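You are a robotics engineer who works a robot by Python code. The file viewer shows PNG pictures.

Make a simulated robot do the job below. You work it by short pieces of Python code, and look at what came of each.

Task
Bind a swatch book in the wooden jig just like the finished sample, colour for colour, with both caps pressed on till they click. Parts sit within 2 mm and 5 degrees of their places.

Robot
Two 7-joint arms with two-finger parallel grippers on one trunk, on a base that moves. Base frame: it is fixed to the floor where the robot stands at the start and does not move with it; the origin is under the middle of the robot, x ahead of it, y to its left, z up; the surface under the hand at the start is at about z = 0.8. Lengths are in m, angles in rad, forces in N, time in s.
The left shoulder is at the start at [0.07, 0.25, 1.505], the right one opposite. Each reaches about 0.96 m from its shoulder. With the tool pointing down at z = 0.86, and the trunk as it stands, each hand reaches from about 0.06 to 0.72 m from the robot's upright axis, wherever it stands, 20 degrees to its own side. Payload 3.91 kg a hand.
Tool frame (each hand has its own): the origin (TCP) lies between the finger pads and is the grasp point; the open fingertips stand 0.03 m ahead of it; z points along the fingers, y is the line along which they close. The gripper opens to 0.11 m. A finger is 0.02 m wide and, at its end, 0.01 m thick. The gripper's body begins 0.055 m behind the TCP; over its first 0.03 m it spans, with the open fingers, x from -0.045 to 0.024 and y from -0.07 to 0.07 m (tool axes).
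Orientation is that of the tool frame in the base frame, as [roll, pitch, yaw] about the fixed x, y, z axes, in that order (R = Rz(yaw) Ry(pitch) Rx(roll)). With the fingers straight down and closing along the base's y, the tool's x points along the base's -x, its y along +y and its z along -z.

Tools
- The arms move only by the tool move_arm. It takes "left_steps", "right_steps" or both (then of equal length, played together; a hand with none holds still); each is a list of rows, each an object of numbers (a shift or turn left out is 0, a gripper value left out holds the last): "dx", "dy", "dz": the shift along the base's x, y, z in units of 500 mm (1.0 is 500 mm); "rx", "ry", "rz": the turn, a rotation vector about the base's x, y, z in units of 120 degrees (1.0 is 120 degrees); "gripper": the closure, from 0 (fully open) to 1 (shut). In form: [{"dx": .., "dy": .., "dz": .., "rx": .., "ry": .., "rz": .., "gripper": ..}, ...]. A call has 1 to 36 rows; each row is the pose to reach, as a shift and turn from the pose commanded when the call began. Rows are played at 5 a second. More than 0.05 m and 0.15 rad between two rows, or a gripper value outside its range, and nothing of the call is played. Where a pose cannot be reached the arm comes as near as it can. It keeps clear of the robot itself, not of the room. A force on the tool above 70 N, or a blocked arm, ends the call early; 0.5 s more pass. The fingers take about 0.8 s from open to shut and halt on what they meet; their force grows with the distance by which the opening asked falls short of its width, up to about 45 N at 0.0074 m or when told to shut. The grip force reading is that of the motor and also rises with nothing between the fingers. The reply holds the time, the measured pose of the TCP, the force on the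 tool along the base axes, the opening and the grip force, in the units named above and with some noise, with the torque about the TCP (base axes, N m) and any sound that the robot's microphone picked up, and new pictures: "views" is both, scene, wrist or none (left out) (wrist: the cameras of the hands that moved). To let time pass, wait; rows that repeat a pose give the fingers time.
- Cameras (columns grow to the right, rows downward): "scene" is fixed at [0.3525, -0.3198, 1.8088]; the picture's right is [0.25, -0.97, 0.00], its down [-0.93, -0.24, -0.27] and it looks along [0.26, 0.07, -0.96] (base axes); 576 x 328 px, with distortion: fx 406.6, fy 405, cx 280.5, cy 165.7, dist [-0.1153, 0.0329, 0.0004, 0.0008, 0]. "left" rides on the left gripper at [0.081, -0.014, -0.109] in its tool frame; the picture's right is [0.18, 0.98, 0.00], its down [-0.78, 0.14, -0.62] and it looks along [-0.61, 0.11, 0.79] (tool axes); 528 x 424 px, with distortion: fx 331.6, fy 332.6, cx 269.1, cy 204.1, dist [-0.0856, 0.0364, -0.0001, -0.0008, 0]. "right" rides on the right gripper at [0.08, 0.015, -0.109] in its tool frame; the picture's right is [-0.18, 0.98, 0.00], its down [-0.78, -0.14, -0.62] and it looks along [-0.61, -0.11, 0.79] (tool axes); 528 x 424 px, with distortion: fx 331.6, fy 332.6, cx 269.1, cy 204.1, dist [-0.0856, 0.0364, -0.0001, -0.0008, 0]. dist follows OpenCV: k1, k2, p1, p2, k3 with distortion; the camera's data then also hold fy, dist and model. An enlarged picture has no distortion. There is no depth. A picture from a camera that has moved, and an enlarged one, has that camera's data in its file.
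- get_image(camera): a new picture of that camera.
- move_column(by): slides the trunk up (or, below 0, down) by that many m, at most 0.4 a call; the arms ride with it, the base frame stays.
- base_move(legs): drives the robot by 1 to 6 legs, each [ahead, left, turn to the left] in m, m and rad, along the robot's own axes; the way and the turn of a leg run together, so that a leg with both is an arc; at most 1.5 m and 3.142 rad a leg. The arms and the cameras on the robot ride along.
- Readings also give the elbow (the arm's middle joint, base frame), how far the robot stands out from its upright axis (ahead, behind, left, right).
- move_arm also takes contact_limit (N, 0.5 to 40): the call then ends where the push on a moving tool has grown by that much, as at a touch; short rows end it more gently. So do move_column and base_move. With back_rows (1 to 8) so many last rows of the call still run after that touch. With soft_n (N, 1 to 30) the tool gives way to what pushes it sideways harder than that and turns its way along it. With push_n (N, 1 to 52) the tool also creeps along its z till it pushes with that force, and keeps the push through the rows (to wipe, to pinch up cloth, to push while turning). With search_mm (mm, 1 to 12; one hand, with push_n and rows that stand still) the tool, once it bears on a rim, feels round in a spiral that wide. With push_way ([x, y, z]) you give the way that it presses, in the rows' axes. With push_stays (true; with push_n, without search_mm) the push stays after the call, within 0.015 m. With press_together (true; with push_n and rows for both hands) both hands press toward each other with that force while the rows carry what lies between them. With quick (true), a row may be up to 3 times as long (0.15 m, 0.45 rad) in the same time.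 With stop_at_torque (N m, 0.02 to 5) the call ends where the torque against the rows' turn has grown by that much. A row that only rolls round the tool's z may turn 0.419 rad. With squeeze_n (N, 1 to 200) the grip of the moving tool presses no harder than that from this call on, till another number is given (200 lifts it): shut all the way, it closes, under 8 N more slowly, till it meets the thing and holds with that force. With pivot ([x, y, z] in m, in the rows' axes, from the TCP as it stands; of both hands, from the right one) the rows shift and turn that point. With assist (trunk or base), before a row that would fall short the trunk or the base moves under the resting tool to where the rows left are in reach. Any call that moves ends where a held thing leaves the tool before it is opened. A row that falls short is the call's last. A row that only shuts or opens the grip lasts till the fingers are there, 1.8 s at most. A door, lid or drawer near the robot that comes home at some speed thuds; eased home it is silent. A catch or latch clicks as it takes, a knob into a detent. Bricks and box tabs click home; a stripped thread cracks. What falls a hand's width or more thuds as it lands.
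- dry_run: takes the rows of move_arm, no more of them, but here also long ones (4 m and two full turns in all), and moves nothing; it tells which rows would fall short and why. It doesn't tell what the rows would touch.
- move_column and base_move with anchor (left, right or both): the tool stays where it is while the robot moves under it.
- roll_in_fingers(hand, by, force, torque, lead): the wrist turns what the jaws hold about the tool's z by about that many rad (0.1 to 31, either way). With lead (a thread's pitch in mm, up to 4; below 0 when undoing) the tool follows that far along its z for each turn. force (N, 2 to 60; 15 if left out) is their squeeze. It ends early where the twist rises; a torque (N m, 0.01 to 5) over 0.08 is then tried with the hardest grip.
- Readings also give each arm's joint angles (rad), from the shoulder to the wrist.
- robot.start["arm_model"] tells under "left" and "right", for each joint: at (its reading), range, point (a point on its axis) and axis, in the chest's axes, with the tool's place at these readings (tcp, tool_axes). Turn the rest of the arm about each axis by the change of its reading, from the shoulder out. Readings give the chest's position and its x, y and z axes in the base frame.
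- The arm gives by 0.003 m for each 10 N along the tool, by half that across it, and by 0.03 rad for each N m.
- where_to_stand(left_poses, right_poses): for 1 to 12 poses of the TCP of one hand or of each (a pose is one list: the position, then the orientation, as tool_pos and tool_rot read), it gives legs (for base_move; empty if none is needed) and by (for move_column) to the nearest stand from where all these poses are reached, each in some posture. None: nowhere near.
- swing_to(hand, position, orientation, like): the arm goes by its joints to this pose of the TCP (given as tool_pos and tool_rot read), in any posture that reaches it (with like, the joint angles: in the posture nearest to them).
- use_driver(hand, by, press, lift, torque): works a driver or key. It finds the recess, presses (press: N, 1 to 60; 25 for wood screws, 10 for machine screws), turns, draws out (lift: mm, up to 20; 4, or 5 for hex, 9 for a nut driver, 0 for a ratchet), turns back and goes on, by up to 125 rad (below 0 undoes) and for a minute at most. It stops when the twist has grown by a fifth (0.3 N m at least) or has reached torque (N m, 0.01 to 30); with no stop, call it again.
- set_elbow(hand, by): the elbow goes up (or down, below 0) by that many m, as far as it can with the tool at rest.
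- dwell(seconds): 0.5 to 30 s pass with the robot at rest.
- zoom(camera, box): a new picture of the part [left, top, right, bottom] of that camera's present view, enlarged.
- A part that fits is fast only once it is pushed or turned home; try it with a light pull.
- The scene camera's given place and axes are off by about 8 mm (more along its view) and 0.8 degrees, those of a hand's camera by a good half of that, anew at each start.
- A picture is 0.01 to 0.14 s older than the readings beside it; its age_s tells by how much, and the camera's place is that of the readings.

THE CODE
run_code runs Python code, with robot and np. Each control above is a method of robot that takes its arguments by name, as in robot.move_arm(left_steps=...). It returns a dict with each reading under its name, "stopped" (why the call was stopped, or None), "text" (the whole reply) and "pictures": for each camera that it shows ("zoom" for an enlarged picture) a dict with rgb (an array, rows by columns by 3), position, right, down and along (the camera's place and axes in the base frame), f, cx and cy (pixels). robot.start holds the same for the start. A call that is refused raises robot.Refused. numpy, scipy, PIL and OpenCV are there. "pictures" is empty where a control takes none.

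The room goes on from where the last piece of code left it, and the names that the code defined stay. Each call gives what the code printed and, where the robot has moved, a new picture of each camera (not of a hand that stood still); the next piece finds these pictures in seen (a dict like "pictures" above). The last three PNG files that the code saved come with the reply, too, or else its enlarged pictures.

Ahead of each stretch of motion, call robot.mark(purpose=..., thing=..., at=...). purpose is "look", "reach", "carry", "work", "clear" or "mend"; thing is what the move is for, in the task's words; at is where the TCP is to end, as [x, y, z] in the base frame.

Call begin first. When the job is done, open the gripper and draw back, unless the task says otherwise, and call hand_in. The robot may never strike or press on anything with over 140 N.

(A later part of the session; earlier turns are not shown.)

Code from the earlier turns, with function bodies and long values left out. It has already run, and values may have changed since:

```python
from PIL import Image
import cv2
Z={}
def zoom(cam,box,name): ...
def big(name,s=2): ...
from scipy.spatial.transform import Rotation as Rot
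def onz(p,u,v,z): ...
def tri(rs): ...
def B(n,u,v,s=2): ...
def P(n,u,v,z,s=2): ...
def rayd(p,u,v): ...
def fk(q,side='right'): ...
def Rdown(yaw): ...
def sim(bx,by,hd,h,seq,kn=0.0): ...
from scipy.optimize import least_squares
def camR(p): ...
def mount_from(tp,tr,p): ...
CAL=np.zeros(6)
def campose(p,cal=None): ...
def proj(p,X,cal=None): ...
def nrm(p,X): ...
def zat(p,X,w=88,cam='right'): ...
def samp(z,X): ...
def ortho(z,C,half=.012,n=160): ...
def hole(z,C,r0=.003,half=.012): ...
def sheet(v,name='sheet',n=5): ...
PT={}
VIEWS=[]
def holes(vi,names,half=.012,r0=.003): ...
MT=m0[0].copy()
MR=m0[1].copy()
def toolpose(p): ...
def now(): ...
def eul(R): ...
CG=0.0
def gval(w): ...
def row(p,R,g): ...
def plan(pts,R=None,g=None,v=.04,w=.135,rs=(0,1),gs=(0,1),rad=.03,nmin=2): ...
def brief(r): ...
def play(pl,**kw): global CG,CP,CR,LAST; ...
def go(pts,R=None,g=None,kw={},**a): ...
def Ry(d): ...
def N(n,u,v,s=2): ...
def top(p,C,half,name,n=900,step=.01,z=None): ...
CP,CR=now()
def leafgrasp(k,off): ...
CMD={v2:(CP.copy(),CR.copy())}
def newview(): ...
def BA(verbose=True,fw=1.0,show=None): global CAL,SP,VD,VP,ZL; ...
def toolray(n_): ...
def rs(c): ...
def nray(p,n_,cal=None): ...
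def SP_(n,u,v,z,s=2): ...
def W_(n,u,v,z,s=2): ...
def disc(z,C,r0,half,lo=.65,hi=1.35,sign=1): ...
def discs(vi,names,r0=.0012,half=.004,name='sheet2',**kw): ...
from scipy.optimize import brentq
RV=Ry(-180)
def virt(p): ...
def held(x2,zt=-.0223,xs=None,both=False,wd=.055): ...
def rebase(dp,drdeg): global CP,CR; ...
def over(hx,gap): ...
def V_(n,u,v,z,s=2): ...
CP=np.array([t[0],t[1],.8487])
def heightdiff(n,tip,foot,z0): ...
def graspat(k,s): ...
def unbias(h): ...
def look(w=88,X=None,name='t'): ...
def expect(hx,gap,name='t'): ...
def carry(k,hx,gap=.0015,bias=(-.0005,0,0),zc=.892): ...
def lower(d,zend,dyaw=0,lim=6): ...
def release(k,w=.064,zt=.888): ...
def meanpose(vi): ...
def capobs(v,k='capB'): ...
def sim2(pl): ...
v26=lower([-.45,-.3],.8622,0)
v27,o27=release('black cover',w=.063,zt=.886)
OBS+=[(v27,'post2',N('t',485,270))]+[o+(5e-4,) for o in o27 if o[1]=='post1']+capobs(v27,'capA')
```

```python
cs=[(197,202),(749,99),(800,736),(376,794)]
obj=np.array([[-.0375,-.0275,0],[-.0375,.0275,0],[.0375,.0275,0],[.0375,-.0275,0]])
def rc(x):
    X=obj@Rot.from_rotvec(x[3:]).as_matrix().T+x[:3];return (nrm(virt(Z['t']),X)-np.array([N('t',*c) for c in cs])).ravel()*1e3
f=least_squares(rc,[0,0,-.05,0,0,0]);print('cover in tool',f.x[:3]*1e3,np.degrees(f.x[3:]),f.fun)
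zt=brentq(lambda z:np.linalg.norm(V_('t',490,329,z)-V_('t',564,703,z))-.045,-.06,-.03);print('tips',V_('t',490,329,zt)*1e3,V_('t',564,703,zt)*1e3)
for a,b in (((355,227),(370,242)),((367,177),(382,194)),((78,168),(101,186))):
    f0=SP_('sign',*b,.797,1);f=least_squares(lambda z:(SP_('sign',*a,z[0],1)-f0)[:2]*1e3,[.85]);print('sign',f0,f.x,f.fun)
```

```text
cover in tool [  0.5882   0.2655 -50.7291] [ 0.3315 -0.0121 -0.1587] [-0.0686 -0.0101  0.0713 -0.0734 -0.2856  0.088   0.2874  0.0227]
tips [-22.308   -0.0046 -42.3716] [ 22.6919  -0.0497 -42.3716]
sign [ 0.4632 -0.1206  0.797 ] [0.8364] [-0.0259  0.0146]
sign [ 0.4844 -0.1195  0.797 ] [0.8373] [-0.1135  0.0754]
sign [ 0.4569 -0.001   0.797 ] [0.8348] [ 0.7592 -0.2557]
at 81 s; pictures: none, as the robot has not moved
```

```python
OBS=[o for o in OBS if not(o[0]==v27 and o[1].startswith('post'))]+[(v27,'post2',N('t',490,329)),(v27,'post1',N('t',564,703))]
for i,c in enumerate(cs):
    PT['cc%d'%i]=W_('t',*c,.8338);OBS.append((v27,'cc%d'%i,N('t',*c),6e-4))
rebase([.6,.2,0],[0,0,0])
ga=np.array([.540,-.1325,.850])
robot.mark(purpose='reach',thing='first cap',at=[.540,-.1325,.831])
r=go([ga+[0,0,.036],ga],Ry(-87.4),gval(.034),v=.035,rad=.025)
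v28=newview();PT['capA']=np.array([.540,-.1325,.8075]);OBS+=capobs(v28,'capA')
def captool(guess,w=120):
    p=virt(robot.get_image(camera='right')['pictures']['right']);z=virt(zat(p,guess,w));C=np.array(guess,float);o,_=campose(z)
    for it in range(3):
        c,rad,res,vis=disc(z,C,.009,.014,lo=.85,hi=1.15);C=o+(c-o)*.009/rad
    sheet([vis],'sheet4',1);print('cap top in tool',(C*1e3).round(2),'res %.3f'%res);return C
ca=captool([0,0,-.0425])
BA(show=['capA'])
```

```text
{'stopped': None, 'time': 82.4, 'right_tool_pos': [0.5402, -0.1319, 0.851], 'right_tool_rot': [3.14, 0.002, -1.529], 'right_contact_force': [0.5, 0.3, 0.7], 'right_ft_torque': [-0.03, 0.01, 0.01], 'right_width': 0.0387, 'right_finger_force': 0.0, 'right_joint angles': [-0.037, 1.281, -0.482, 2.159, 1.025, -1.328, -0.438], 'right_elbow': [0.3857, -0.4572, 1.1417], "right joints allow a turn about the tool's z of": [4.014, -2.618], 'robot x, y, heading': [0.0345, 0.0725, 0.456], 'chest position': [0.0374, 0.076, 1.2649]}
cam-derived [ 0.5399 -0.1336  0.8495] [179.84   0.08 -87.48] minus cmd [-0.13 -1.08 -0.45]
capA [ 0.541  -0.1341  0.8075] d [ 0.98 -1.57] r 8.95 res 0.015
cap top in tool [ -0.15  -1.33 -43.02] res 0.018
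cal [ 0.39  2.35  9.27 -5.11 -0.37 -3.44] sd [0.18 0.22 0.29 1.13 0.98 0.82] sp,zl,a [ 44.98 812.56   9.81] [0.05 0.36 0.14]
rms obs 0.29 max 1.44 (22, 'post1') finger rms 1.1
view d [[ 0.6  -0.51 -0.13 -0.11 -0.16  0.12]
 [ 0.29  0.34  0.28  0.13 -0.06 -0.07]
 [ 0.    0.12 -0.34 -0.14 -0.18 -0.1 ]
 [-0.6  -0.11 -0.1  -0.04  0.22 -0.01]]
capA [ 0.5404 -0.134   0.8095] [0.24 1.01 1.27]
at 82 s; pictures: scene, right, sheet4.png
```

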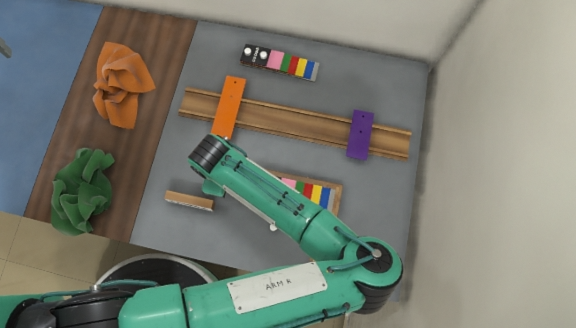

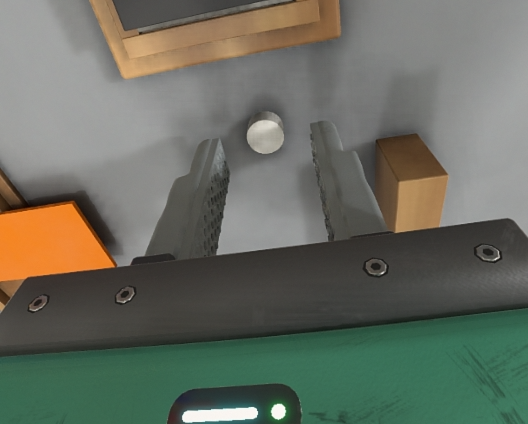

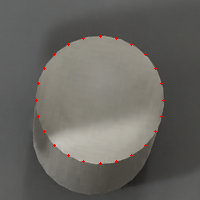

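```python
g2=CP+CR@RV.T@np.r_[ca[:2],0];g2[2]=.8307
r=play(plan([g2],v=.009)+[(g2,CR,CG),(g2,CR,1.0)],squeeze_n=38)
ca=captool([0,0,-.0235])
p=zoom('right',[200,95,340,205],'grip'); big('grip')
```

```text
{'stopped': None, 'time': 84.7, 'right_tool_pos': [0.5415, -0.1306, 0.8298], 'right_tool_rot': [-3.141, -0.002, -1.527], 'right_contact_force': [0.3, -0.2, -0.1], 'right_mean force': [-0.07, -0.16, 0.26], 'right_ft_torque': [0.01, -0.01, 0.02], 'right_width': 0.0166, 'right_finger_force': 33.2, 'right_joint angles': [-0.035, 1.241, -0.51, 2.119, 0.983, -1.318, -0.454], 'right_elbow': [0.3797, -0.4525, 1.1252], "right joints allow a turn about the tool's z of": [4.189, -2.618], 'robot x, y, heading': [0.0345, 0.0725, 0.456], 'chest position': [0.0376, 0.076, 1.2649]}
cam-derived [ 0.5401 -0.1331  0.8294] [179.9   -0.22 -87.42] minus cmd [-1.21 -0.53 -1.35]
cap top in tool [ 18.4   -2.72 -35.47] res 0.462
at 85 s; pictures: scene, right, sheet4.png, grip.png
```

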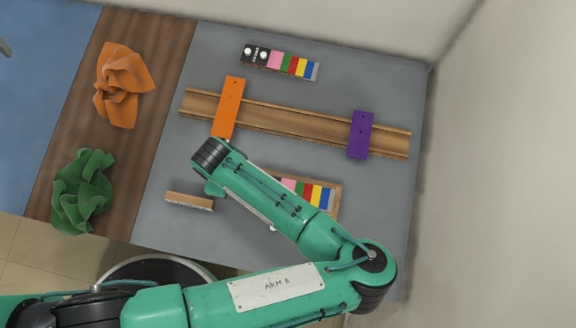

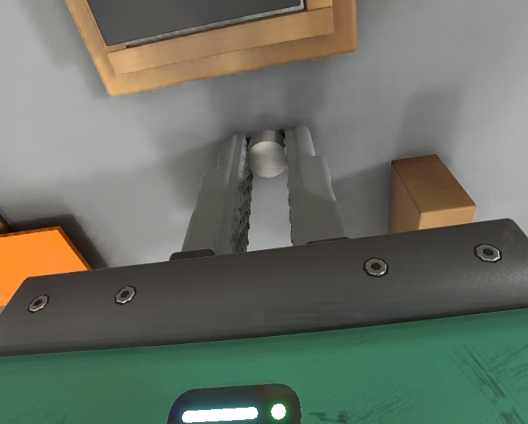

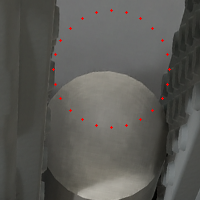

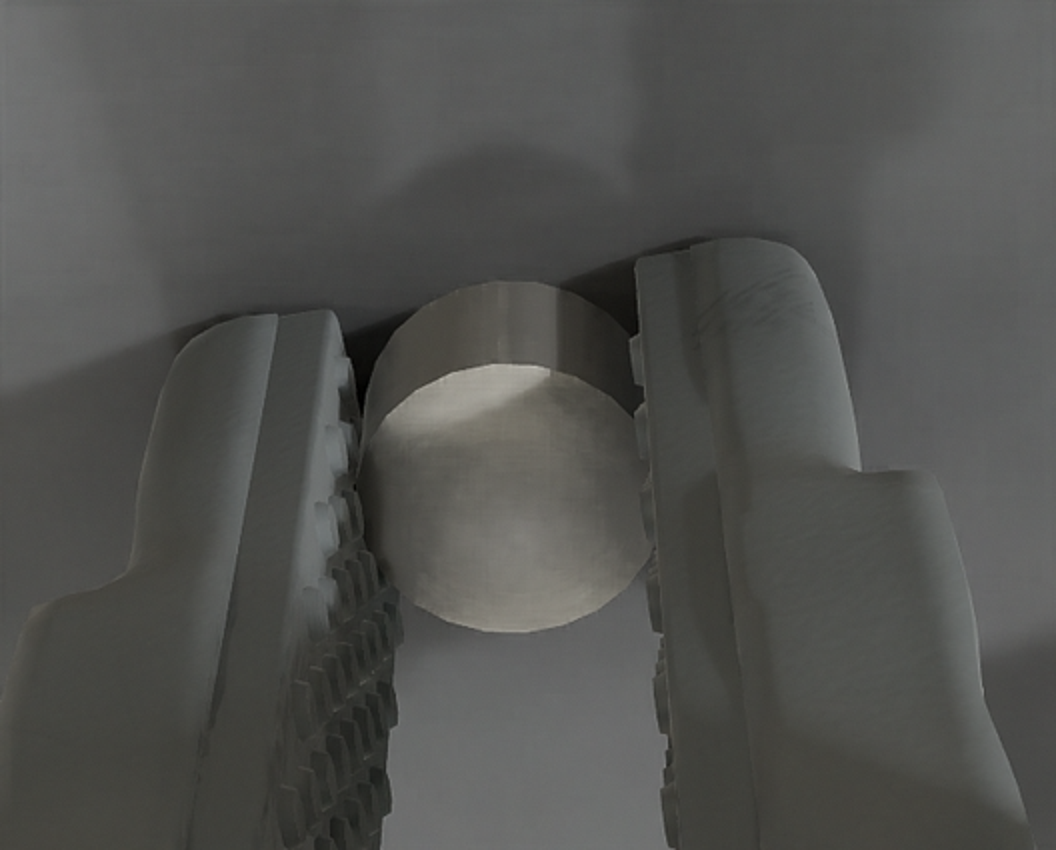

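```python
def capfit(n,topp,botp):
    def rr(x):
        return np.r_[[np.linalg.norm((V_(n,*q,x[2])-x[:3])[:2])-.00897 for q in topp],[np.linalg.norm((V_(n,*q,x[2]-x[3])-x[:3])[:2])-.00897 for q in botp]]*1e3
    f=least_squares(rr,[0,0,-.023,.01],x_scale=1e-3);print('cap',(f.x*1e3).round(2),f.fun.round(2));return f.x
cf=capfit('grip',[(491,364),(550,367),(415,392),(379,424),(605,392),(633,416),(500,632),(540,632),(450,620),(412,597),(605,606),(640,572)],[(497,281),(541,281),(457,288),(425,303),(393,331),(580,294),(612,316)])
```

```text
cap [ -0.26   0.05 -21.09  10.57] [ 0.    0.03 -0.03  0.08 -0.05 -0.03  0.02  0.15 -0.07 -0.2   0.07 -0.01 -0.09  0.04  0.02  0.06  0.07  0.01 -0.07]
at 85 s; pictures: none, as the robot has not moved
```

```python
CX=np.array([0.0,0.0,-.032])
t=PT['post1']-CR@RV.T@CX+[0,0,.002]
robot.mark(purpose='carry',thing='first cap',at=[float(t[0]),float(t[1]),.866])
a=CP.copy();a[2]=.888;b=t.copy();b[2]=.888
r=play(plan([a,b,t+[0,0,.002]],v=.03,rad=.02)+[(t,CR,CG)])
v29=look(230,(PT['post1']+PT['post2'])/2-[0,.008,.008])
z=Z['t'];print({k:((proj(z,PT[k])+.5)*2-.5).round(0) for k in ['post1','post2','cc0','cc1','cc2','cc3']})
```

```text
{'stopped': None, 'time': 86.5, 'right_tool_pos': [0.5523, -0.205, 0.8752], 'right_tool_rot': [-3.141, -0.002, -1.527], 'right_contact_force': [-0.2, -0.6, -0.5], 'right_ft_torque': [0.02, -0.03, 0.0], 'right_width': 0.0166, 'right_finger_force': 32.0, 'right_joint angles': [-0.187, 1.639, -0.483, 2.138, 1.223, -0.981, -0.496], 'right_elbow': [0.3995, -0.4701, 1.2794], "right joints allow a turn about the tool's z of": [3.491, -4.538], 'robot x, y, heading': [0.0345, 0.0725, 0.456], 'chest position': [0.0376, 0.0759, 1.2649]}
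cam-derived [ 0.5531 -0.2066  0.8748] [-179.95   -0.13  -87.5 ] minus cmd [ 0.69  0.15 -1.29]
{'post1': array([582., 682.]), 'post2': array([488., 218.]), 'cc0': array([146.,  71.]), 'cc1': array([791., -64.]), 'cc2': array([850., 729.]), 'cc3': array([374., 799.])}
at 86 s; pictures: scene, right, t.png
```

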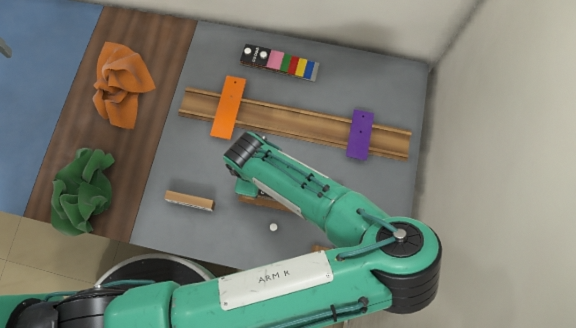

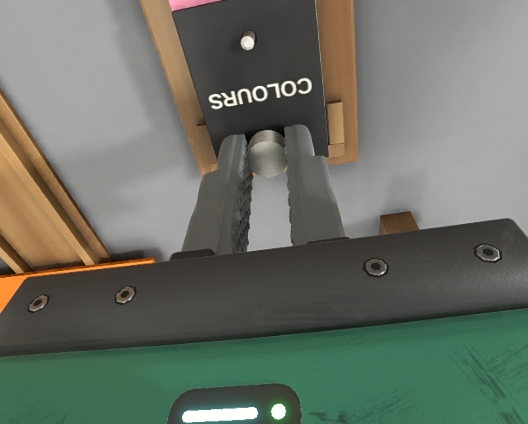

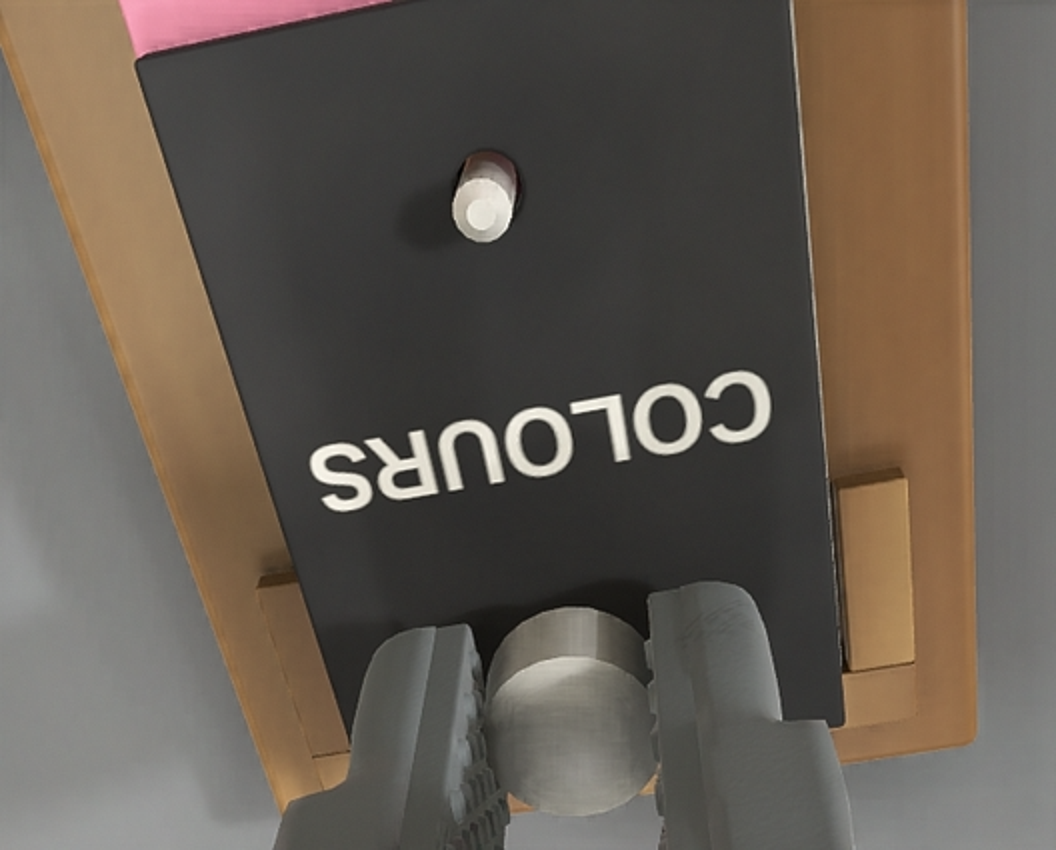

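```python
def locate(vi,ob,targets):
    p0,R0,_=meanpose(vi);mt=MT+MR@CAL[:3];mr=MR@Rot.from_rotvec(CAL[3:]).as_matrix()
    def rr(x):
        R=Rot.from_rotvec(x[3:]).as_matrix()@R0;c=(np.array([PT[k] for k,_ in ob])-(p0+x[:3]+R@mt))@(R@mr)
        return np.r_[((c[:,:2]/c[:,2:]-np.array([n for _,n in ob]))/6e-4).ravel(),x[:3]/.0007,x[3:]/.002]
    f=least_squares(rr,np.zeros(6),x_scale=1e-3);R=Rot.from_rotvec(f.x[3:]).as_matrix()@R0;p=p0+f.x[:3]
    print('pose',p,eul(R),'minus cmd',((p-CP)*1e3).round(2),f.fun.round(1))
    for k in targets: print(k,(RV@R.T@(PT[k]-p)*1e3).round(2))
    return p,R
ob=[('post2',N('t',481,214)),('cc0',N('t',135,63)),('cc2',N('t',845,726))]
for i,c in enumerate(cs):
    n_=[o[2] for o in OBS if o[1]=='cc%d'%i][0];o,d=toolray(n_);p,R=VP[v27];o=p+R@o;d=R@d;PT['cc%d'%i]=o+d*(PT['post1'][2]-.0084-o[2])/d[2]
p,R=locate(v29,ob,['post1','post2'])
print('cap top',V_('t',573,736,-.0215)*1e3)
```

```text
pose [ 0.5526 -0.206   0.8744] [-180.      0.01  -87.47] minus cmd [ 0.16  0.7  -1.68] [-0.7 -1.9  0.8  1.2 -0.2  0.8 -0.1  0.  -1.2  1.1  0.4  0.3]
post1 [ -0.69   0.19 -32.32]
post2 [-45.66   0.17 -32.29]
cap top [ -0.4085  -0.0418 -21.5   ]
at 86 s; pictures: none, as the robot has not moved
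```

```python
t=CP+[-.0002,-.0005,0]
r=play([(t-[0,0,dz],CR,CG) for dz in (.0012,.003,.005,.007,.009,.011)],contact_limit=7)
print(r['text'])
if r['stopped']: CP[:2]=t[:2]
v30=look(230,(PT['post1']+PT['post2'])/2-[0,.008,.008])
z=Z['t'];print({k:((proj(z,PT[k])+.5)*2-.5).round(0) for k in ['post1','post2','cc0','cc1','cc2','cc3']})
```

```text
{'stopped': "stopped in row 6 (right hand): the force on the tool changed by as much as was asked; the commanded pose now lies on the row's line, as far along as the tool got", 'time': 88.4, 'right_tool_pos': [0.5527, -0.2065, 0.8684], 'right_tool_rot': [-3.141, -0.002, -1.527], 'right_contact_force': [-0.6, -0.5, -0.3], 'right_ft_torque': [0.04, 0.0, -0.02], 'right_width': 0.0166, 'right_finger_force': 32.5, 'right_joint angles': [-0.188, 1.62, -0.485, 2.129, 1.21, -0.984, -0.499], 'right_elbow': [0.399, -0.4686, 1.2731], "right joints allow a turn about the tool's z of": [3.491, -2.443], 'robot x, y, heading': [0.0345, 0.0725, 0.456], 'chest position': [0.0377, 0.0757, 1.2648], 'heard': 'snap', 'stopped in row 6 (right hand)': "the force on the tool changed by as much as was asked; the commanded pose now lies on the row's line, as far along as the tool got"}
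cam-derived [ 0.5525 -0.2068  0.8674] [-179.99   -0.19  -87.38] minus cmd [0.27 0.46 2.32]
time: 88.4
left_tool_pos: [0.6055, 0.3906, 1.1308]
left_tool_rot: [3.14, -0.001, -2.687]
left_contact_force: [-0.7, 0.6, 0.2]
left_ft_torque: [-0.04, -0.05, 0.01]
left_width: 0.1099
left_finger_force: 0.0
left_joint angles: [1.564, 0.293, -1.407, 1.374, 1.531, -1.73, 1.077]
left_elbow: [0.295, 0.5858, 1.2668]
right_tool_pos: [0.5527, -0.2065, 0.8684]
right_tool_rot: [-3.141, -0.002, -1.527]
right_contact_force: [-0.6, -0.5, -0.3]
right_ft_torque: [0.04, 0.0, -0.02]
right_width: 0.0166
right_finger_force: 32.5
right_joint angles: [-0.188, 1.62, -0.485, 2.129, 1.21, -0.984, -0.499]
right_elbow: [0.399, -0.4686, 1.2731]
right joints allow a turn about the tool's z of: [3.491, -2.443]
trunk travel left (down, up): [-0.7, 0.24]
robot x, y, heading: [0.0345, 0.0725, 0.456]
stands out: [0.707, 0.29, 0.422, 0.725]
chest position: [0.0377, 0.0757, 1.2648]
chest axes: [[0.8987, 0.4386, -0.0034], [-0.4386, 0.8987, 0.0017], [0.0038, 0.0, 1.0]]
heard: snap
stopped in row 6 (right hand): the force on the tool changed by as much as was asked; the commanded pose now lies on the row's line, as far along as the tool got
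{'post1': array([584., 721.]), 'post2': array([486., 243.]), 'cc0': array([128.,  88.]), 'cc1': array([803., -50.]), 'cc2': array([862., 767.]), 'cc3': array([370., 837.])}
at 88 s; pictures: scene, right, t.png
```

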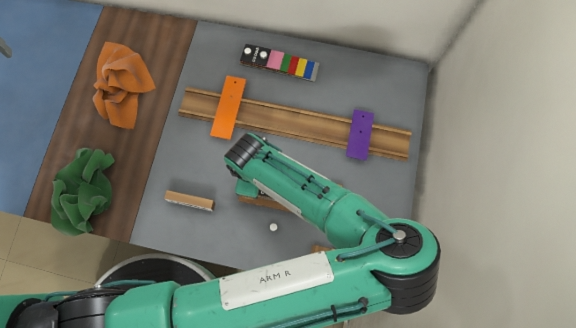

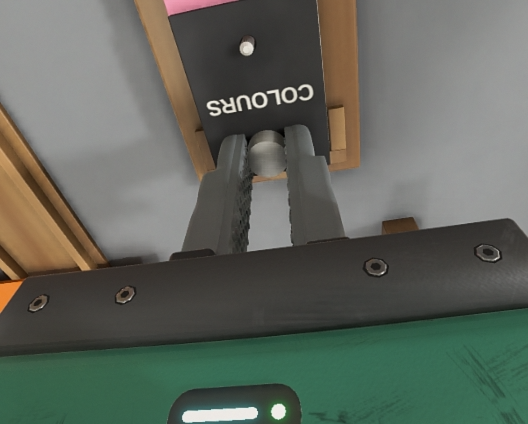

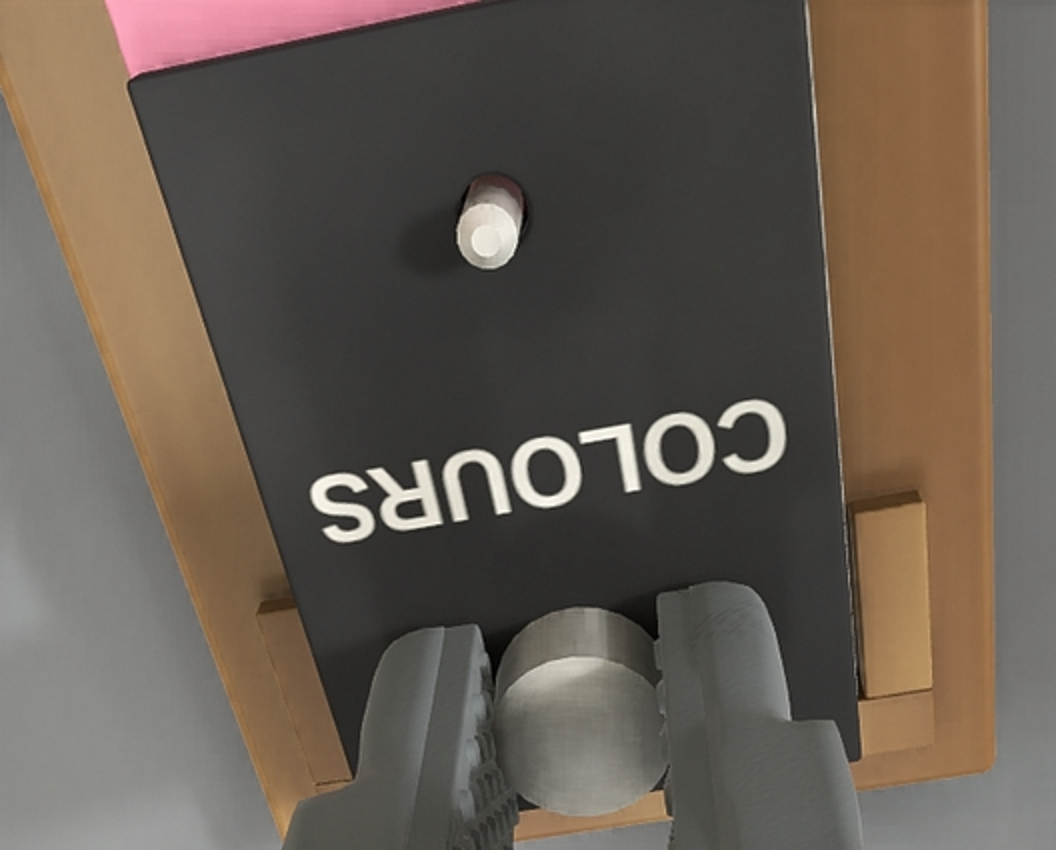

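```python
p,R=locate(v30,[('post2',N('t',485,241)),('cc0',N('t',128,83)),('cc2',N('t',861,759))],['post1'])
print('cap top',V_('t',581,736,-.0215)*1e3)
CP[2]=p[2]
robot.mark(purpose='work',thing='first cap',at=[float(CP[0]),float(CP[1]),.866])
r=play([(CP.copy(),CR,CG)]*4,push_n=18)
v31=look(230,(PT['post1']+PT['post2'])/2-[0,.008,.008])
```

```text
pose [ 0.5525 -0.2067  0.8684] [-179.98    0.01  -87.45] minus cmd [0.25 0.55 0.93] [ 0.2 -2.9  0.2  1.8 -0.6  1.6 -0.   0.2  0.8  1.4  0.1 -0.1]
post1 [ -0.06   0.06 -26.25]
cap top [ -0.4442  -0.1146 -21.5   ]
{'stopped': None, 'time': 89.3, 'right_tool_pos': [0.5527, -0.2063, 0.868], 'right_tool_rot': [-3.138, -0.006, -1.525], 'right_contact_force': [-1.9, -1.3, 19.4], 'right_mean force': [-0.7, -1.96, 14.48], 'right_ft_torque': [-0.07, -0.02, -0.01], 'right_width': 0.0166, 'right_finger_force': 32.4, 'right_joint angles': [-0.188, 1.613, -0.482, 2.124, 1.206, -0.988, -0.503], 'right_elbow': [0.3964, -0.4712, 1.269], "right joints allow a turn about the tool's z of": [3.491, -2.443], 'robot x, y, heading': [0.0345, 0.0725, 0.456], 'chest position': [0.0346, 0.0762, 1.2662]}
cam-derived [ 0.5519 -0.206   0.8683] [-179.83   -0.2   -87.37] minus cmd [-0.35  1.17 -0.1 ]
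at 89 s; pictures: scene, t.png
```

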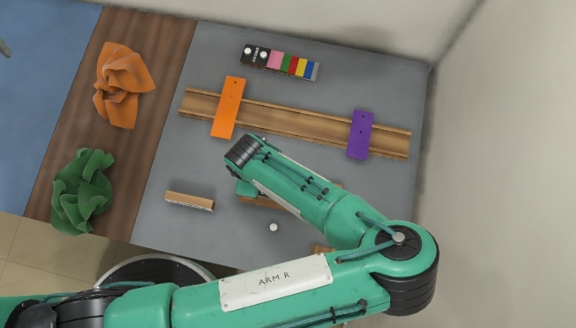

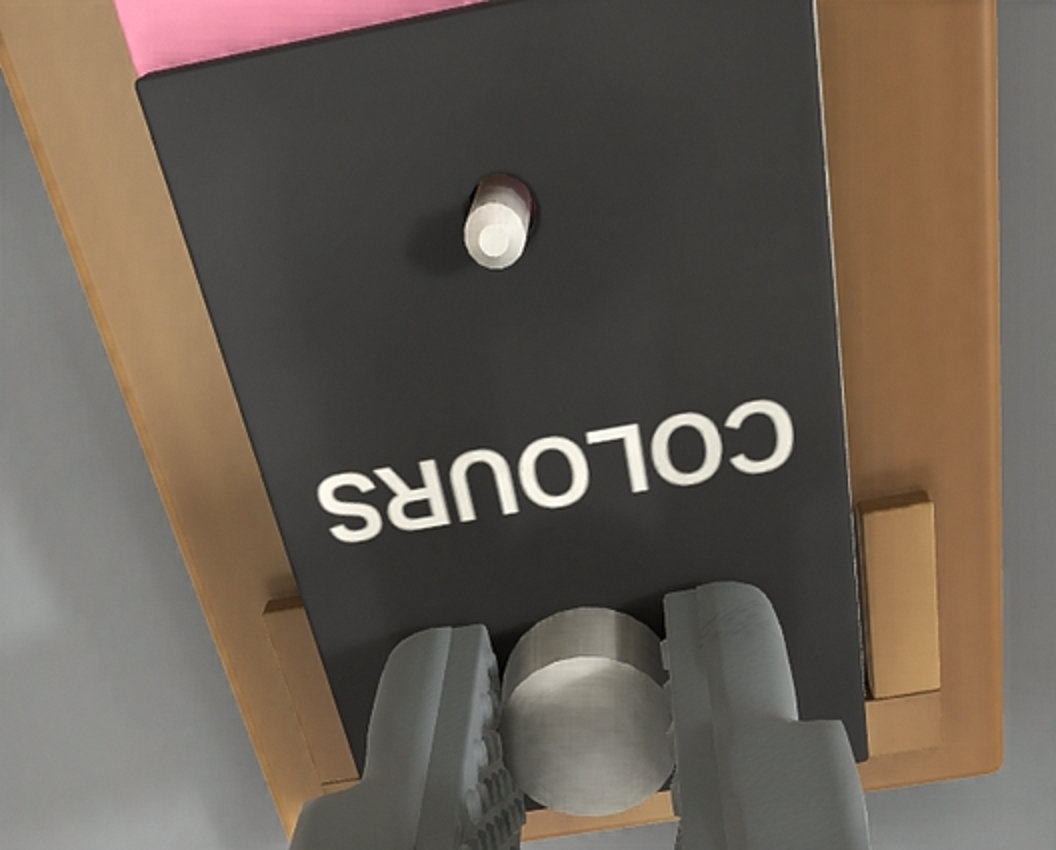

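```python
def U_(n,u,v,z):
    o,d=nray(Z[n],N(n,u,v),np.zeros(6));return o+d*(z-o[2])/d[2]
zc=brentq(lambda z:np.linalg.norm(U_('ls2',715,345,z)-U_('ls2',711,808,z))-.055,.7,.9)
a,b,c=U_('ls2',715,345,zc),U_('ls2',711,808,zc),U_('ls2',122,261,zc);e=(c-a)/np.linalg.norm(c-a);h=(a+b)/2+.015*e
f=least_squares(lambda z:(U_('ls2',517,635,z[0])-h)[:2]*1e3,[zc+.01]);print('sample: cover z',zc,'cap top above cover',(f.x[0]-zc)*1e3,f.fun)
zt=f.x[0];f=least_squares(lambda z:[(np.linalg.norm((U_('ls2',*q,z[0])-U_('ls2',517,635,zt))[:2])-.009)*1e3 for q in [(535,488),(490,496),(590,500),(630,533)]],[zc]);print('bottom above cover',(f.x[0]-zc)*1e3,f.fun)
print('top radius',[np.linalg.norm(U_('ls2',*q,zt)-U_('ls2',517,635,zt)) for q in [(510,556),(530,714),(416,620),(618,650)]])
p,R=locate(v31,[('post2',N('t',493,241)),('cc0',N('t',136,84)),('cc2',N('t',868,760))],['post1'])
print('mine: cap top above cover',(p[2]-.0215-.8338)*1e3)
p_=zoom('right',[225,110,313,180],'grip'); big('grip')
```

```text
sample: cover z 0.8235755775908271 cap top above cover 11.26962638136364 [-0.0281 -0.0878]
bottom above cover 0.5349981700583095 [-0.182  -0.3094  0.2126  0.1802]
top radius [np.float64(0.009090614462230227), np.float64(0.009237744005556853), np.float64(0.009028414235546452), np.float64(0.009066780659705894)]
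pose [ 0.5524 -0.2067  0.8684] [-179.86   -0.1   -87.43] minus cmd [0.17 0.53 0.06] [-0.4 -2.3  0.7  1.2 -0.4  1.5  0.2 -0.3  0.3  1.4  0.5 -0.5]
post1 [  0.01   0.04 -26.31]
mine: cap top above cover 13.110042758351813
at 89 s; pictures: grip.png
```

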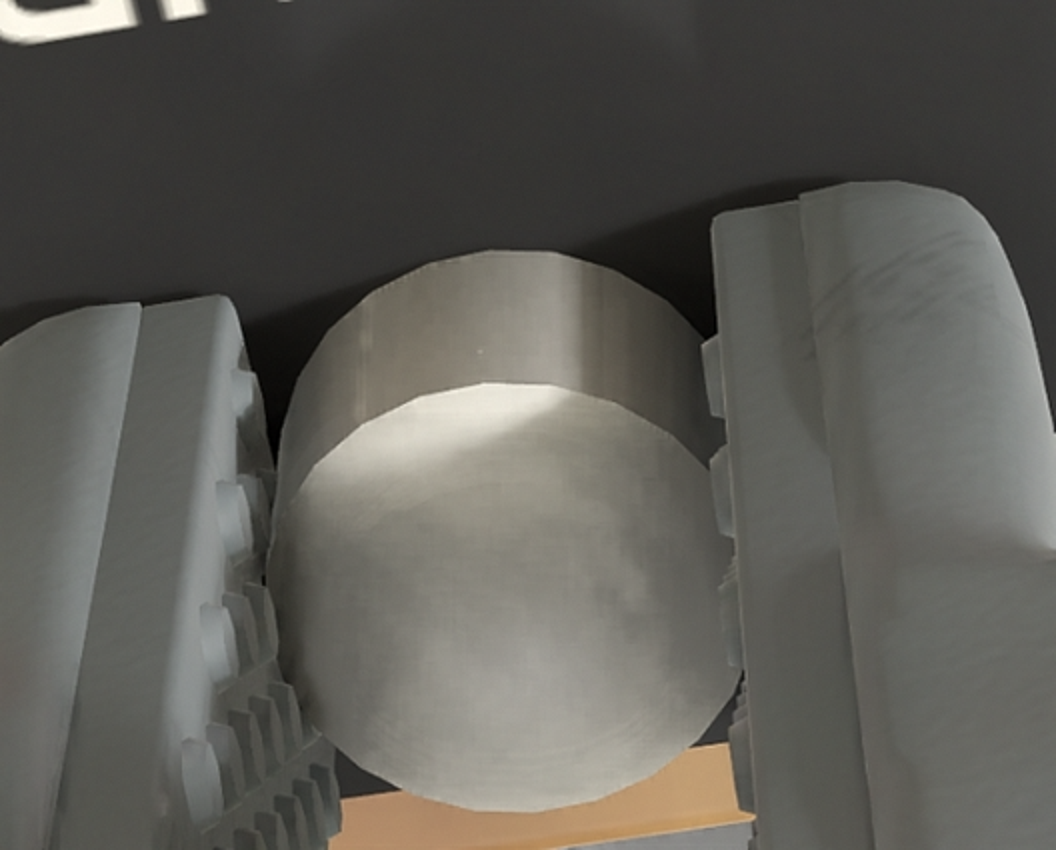

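```python
CP[2]=.8684
t=CP.copy()
r=play([(t+[0,0,dz],CR,CG) for dz in (.001,.002,.002,.002)])
v32=look(230,(PT['post1']+PT['post2'])/2-[0,.008,.008])
```

```text
{'stopped': None, 'time': 90.2, 'right_tool_pos': [0.5527, -0.2062, 0.868], 'right_tool_rot': [-3.139, -0.004, -1.525], 'right_contact_force': [-1.3, -0.9, 14.0], 'right_mean force': [-0.95, -0.71, 15.04], 'right_ft_torque': [-0.06, -0.01, 0.01], 'right_width': 0.0166, 'right_finger_force': 32.6, 'right_joint angles': [-0.188, 1.614, -0.483, 2.126, 1.208, -0.988, -0.503], 'right_elbow': [0.398, -0.4677, 1.27], "right joints allow a turn about the tool's z of": [3.491, -2.443], 'robot x, y, heading': [0.0345, 0.0725, 0.456], 'chest position': [0.035, 0.076, 1.2659]}
cam-derived [ 0.552  -0.2061  0.8683] [-179.89   -0.16  -87.38] minus cmd [-0.25  1.12 -2.11]
at 90 s; pictures: scene, t.png
```

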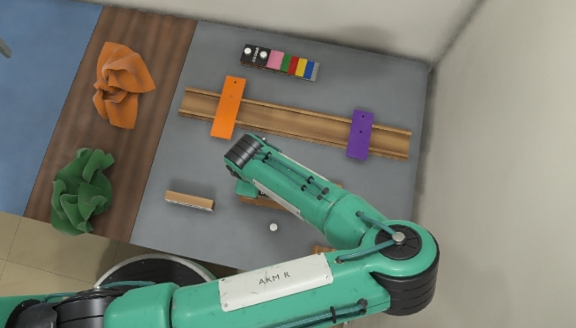

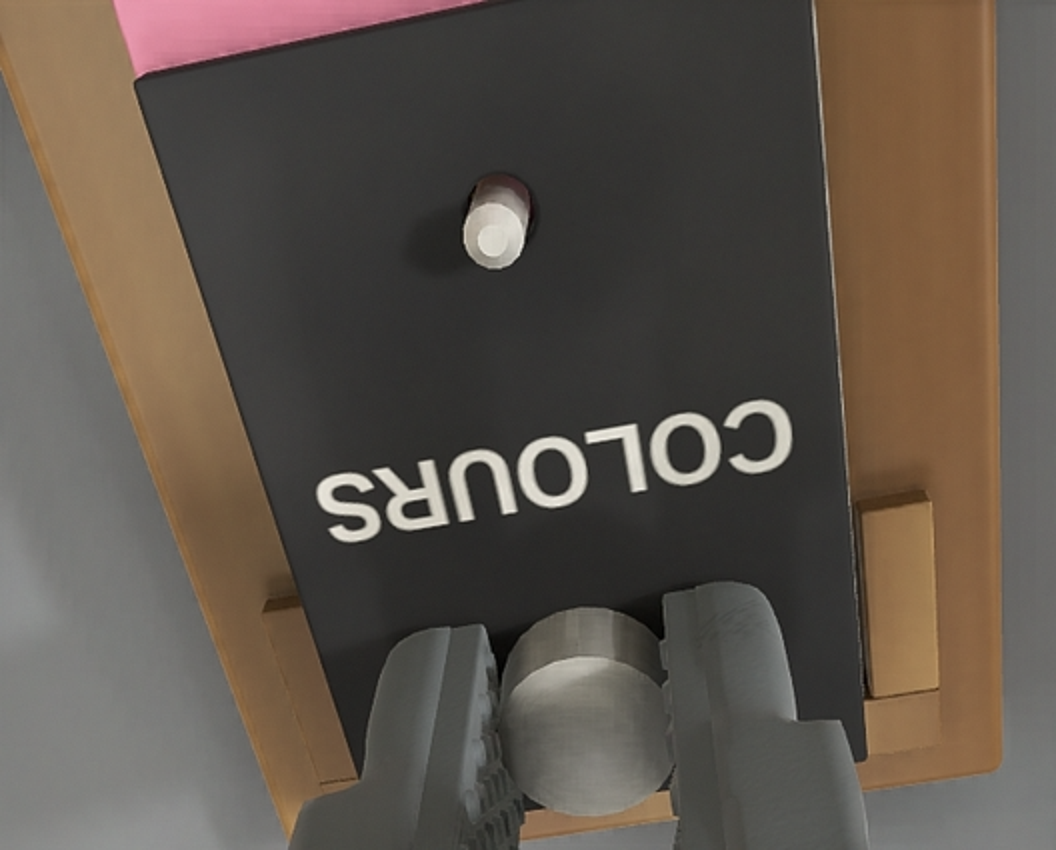

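```python
CP[2]=.8628
t=CP.copy()
r=play([(t+[0,0,dz],CR,CG) for dz in (.003,.006,.0073,.0073,.0073)])
v33=look(230,(PT['post1']+PT['post2'])/2-[0,.008,.008])
a=VIEWS[v32]['rgb'][:220,130:400];b=VIEWS[v33]['rgb'][:220,130:400]
Image.fromarray(np.dstack([a.mean(-1),b.mean(-1),b.mean(-1)]).astype(np.uint8)).resize((1080,880),Image.BICUBIC).save('diff.png')
```

```text
{'stopped': None, 'time': 91.5, 'right_tool_pos': [0.5531, -0.2064, 0.8701], 'right_tool_rot': [3.142, -0.001, -1.525], 'right_contact_force': [-1.7, -0.1, -0.9], 'right_mean force': [-0.19, 0.07, -1.09], 'right_ft_torque': [0.04, -0.03, -0.03], 'right_width': 0.0166, 'right_finger_force': 32.7, 'right_joint angles': [-0.188, 1.628, -0.487, 2.131, 1.215, -0.977, -0.499], 'right_elbow': [0.3982, -0.4688, 1.2752], "right joints allow a turn about the tool's z of": [3.491, -2.443], 'robot x, y, heading': [0.0345, 0.0725, 0.456], 'chest position': [0.0364, 0.0739, 1.2654]}
cam-derived [ 0.5529 -0.2062  0.8698] [179.93  -0.02 -87.35] minus cmd [ 0.66  0.97 -0.27]
at 92 s; pictures: scene, t.png, diff.png
```

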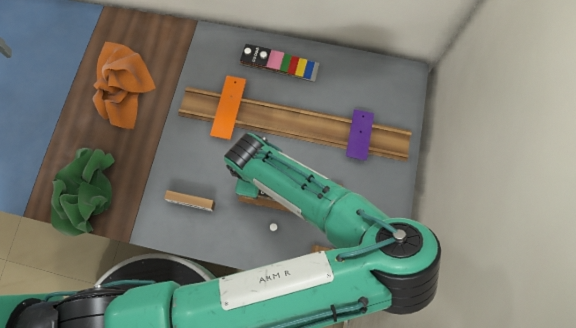

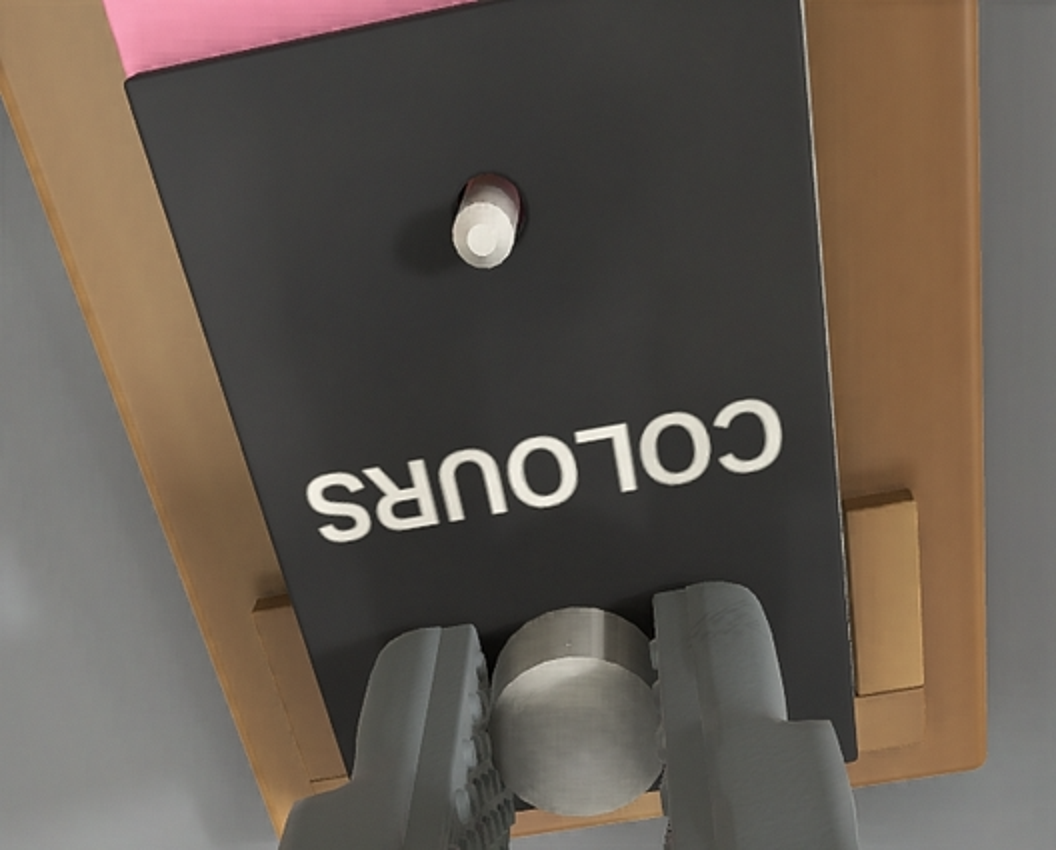

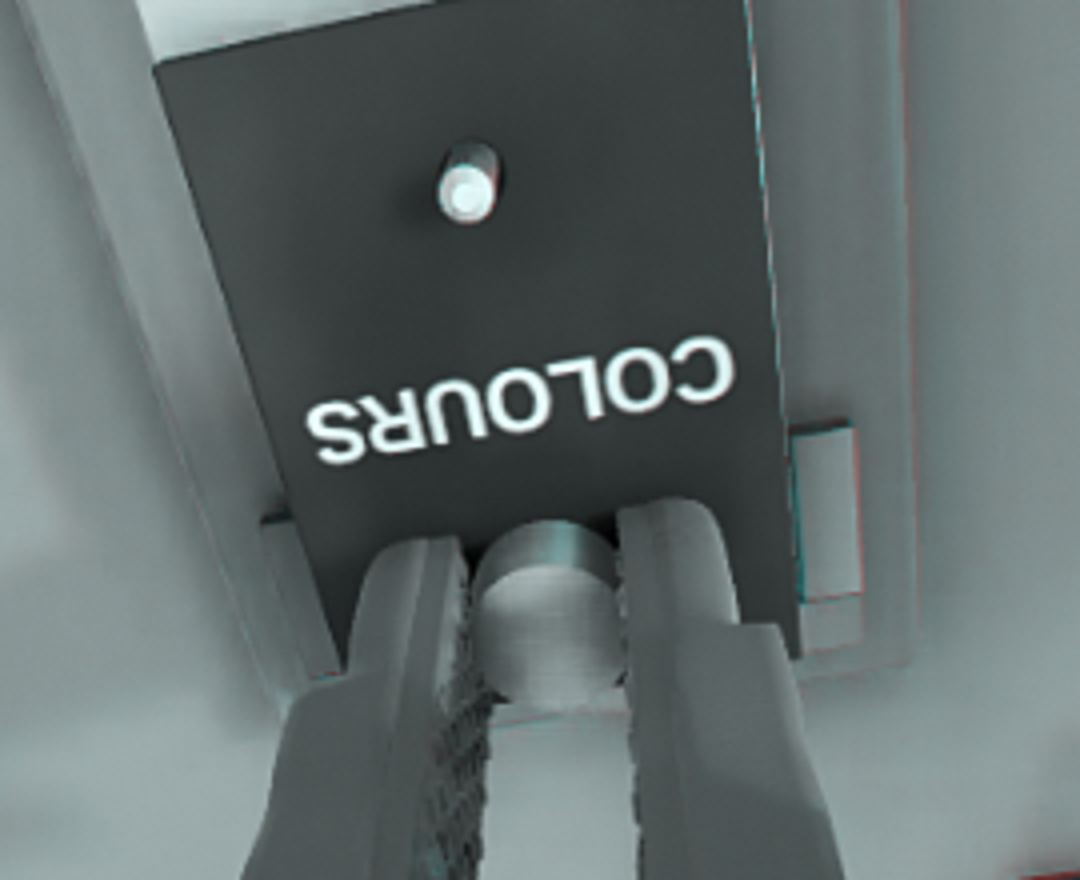

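```python
t=CP.copy();t[2]=.8684
robot.mark(purpose='clear',thing='first cap',at=[float(t[0]),float(t[1]),.89])
g=gval(.030)
r=play([(t,CR,CG),(t,CR,g),(t+[0,0,.004],CR,g),(t+[0,0,.014],CR,g),(t+[0,0,.0215],CR,g)])
v34=look(250,(PT['post1']+PT['post2'])/2-[0,.012,.008])
gb=np.array([.4622,-.2764,.850])
robot.mark(purpose='reach',thing='second cap',at=[.462,-.276,.831])
r=go([gb+[0,0,.040],gb],v=.035,rad=.03)
v35=newview();cb=captool([0,0,-.0425])
Image.open('t.png').save('t_.png')
```

```text
{'stopped': None, 'time': 93.2, 'right_tool_pos': [0.5523, -0.2054, 0.8897], 'right_tool_rot': [3.14, -0.001, -1.526], 'right_contact_force': [-0.1, -0.3, 0.3], 'right_ft_torque': [0.03, 0.0, 0.0], 'right_width': 0.0294, 'right_finger_force': 0.0, 'right_joint angles': [-0.173, 1.691, -0.494, 2.159, 1.267, -0.956, -0.496], 'right_elbow': [0.3993, -0.4666, 1.2971], "right joints allow a turn about the tool's z of": [3.491, -4.363], 'robot x, y, heading': [0.0345, 0.0725, 0.456], 'chest position': [0.0363, 0.074, 1.2654]}
cam-derived [ 0.552  -0.2063  0.8891] [179.82  -0.04 -87.4 ] minus cmd [-0.18  0.92 -0.82]
{'stopped': None, 'time': 94.8, 'right_tool_pos': [0.4621, -0.2751, 0.8499], 'right_tool_rot': [3.14, -0.001, -1.525], 'right_contact_force': [0.1, 0.5, -0.8], 'right_ft_torque': [0.0, 0.01, 0.02], 'right_width': 0.0294, 'right_finger_force': 0.1, 'right_joint angles': [-0.164, 1.859, -0.927, 2.239, 0.949, -0.569, -0.269], 'right_elbow': [0.3996, -0.4564, 1.3589], "right joints allow a turn about the tool's z of": [3.491, -5.061], 'robot x, y, heading': [0.0346, 0.0725, 0.456], 'chest position': [0.036, 0.074, 1.2654]}
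cam-derived [ 0.4623 -0.2761  0.8508] [179.9   -0.07 -87.45] minus cmd [0.07 0.26 0.76]
cap top in tool [ 16.57  -0.11 -39.4 ] res 0.530
at 95 s; pictures: scene, right, t.png, sheet4.png, t_.png
```

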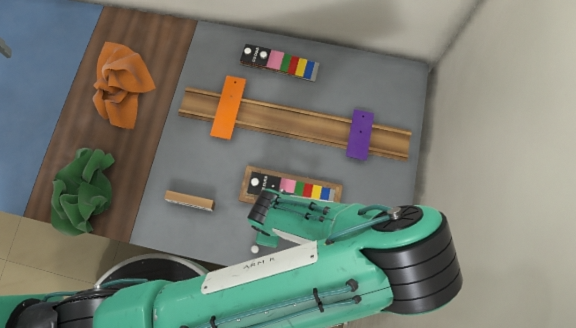

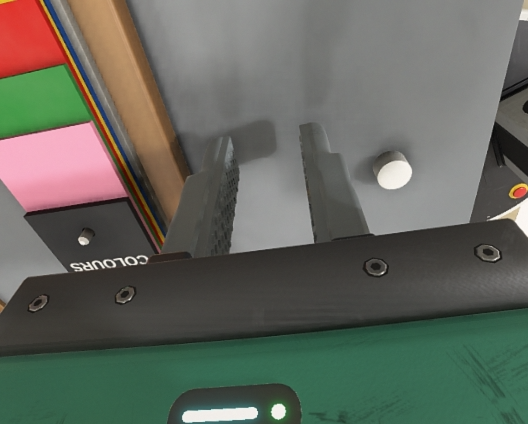

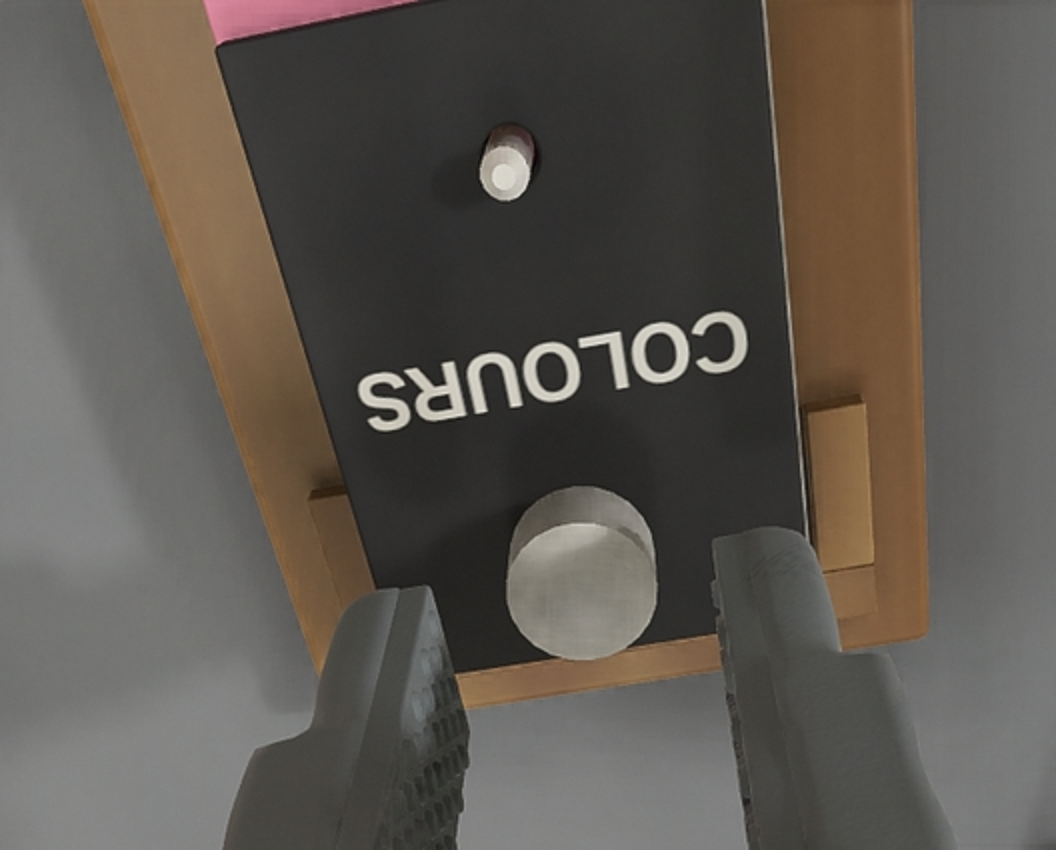

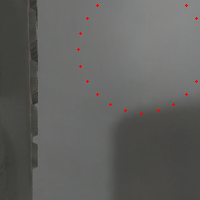

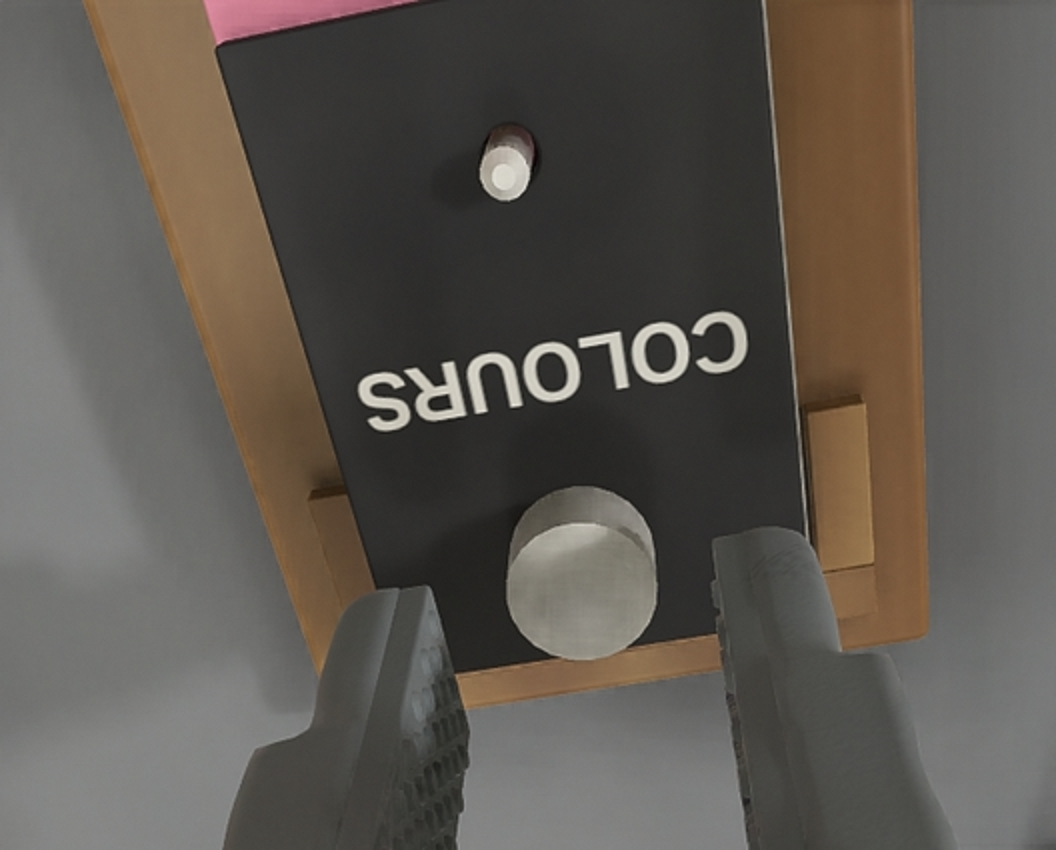

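```python
Z['t34']=Z['t']
p=VIEWS[v35];K=np.array([[p['f'],0,p['cx']],[0,p['fy'],p['cy']],[0,0,1]])
n_=cv2.undistortPoints(np.array([[[395.,175.]]]),K,np.array(p['dist']))[0,0]
o,d=nray(virt(p),n_);gs=o+d*(-.0425-o[2])/d[2]
cb=captool(gs);mp,mR,_=meanpose(v35);print('cap now',mp+mR@RV.T@cb)
Z['u']=zat(p,mp+mR@RV.T@cb,88);Image.fromarray(np.hstack([Z['u']['rgb'],VIEWS[v34]['rgb']])).save('u.png')
p_=zoom('scene',[150,30,430,290],'sc'); big('sc')
```

```text
cap top in tool [ 32.28  61.84 -41.69] res 0.017
cap now [ 0.3989 -0.2464  0.8086]
Traceback (most recent call last):
  File "code70", line 7, in <module>
    Z['u']=zat(p,mp+mR@RV.T@cb,88);Image.fromarray(np.hstack([Z['u']['rgb'],VIEWS[v34]['rgb']])).save('u.png')
                                                   ~~~~~~~~~^^^^^^^^^^^^^^^^^^^^^^^^^^^^^^^^^^^
ValueError: all the input array dimensions except for the concatenation axis must match exactly, but along dimension 0, the array at index 0 has size 425 and the array at index 1 has size 424
at 95 s; pictures: sheet4.png
```

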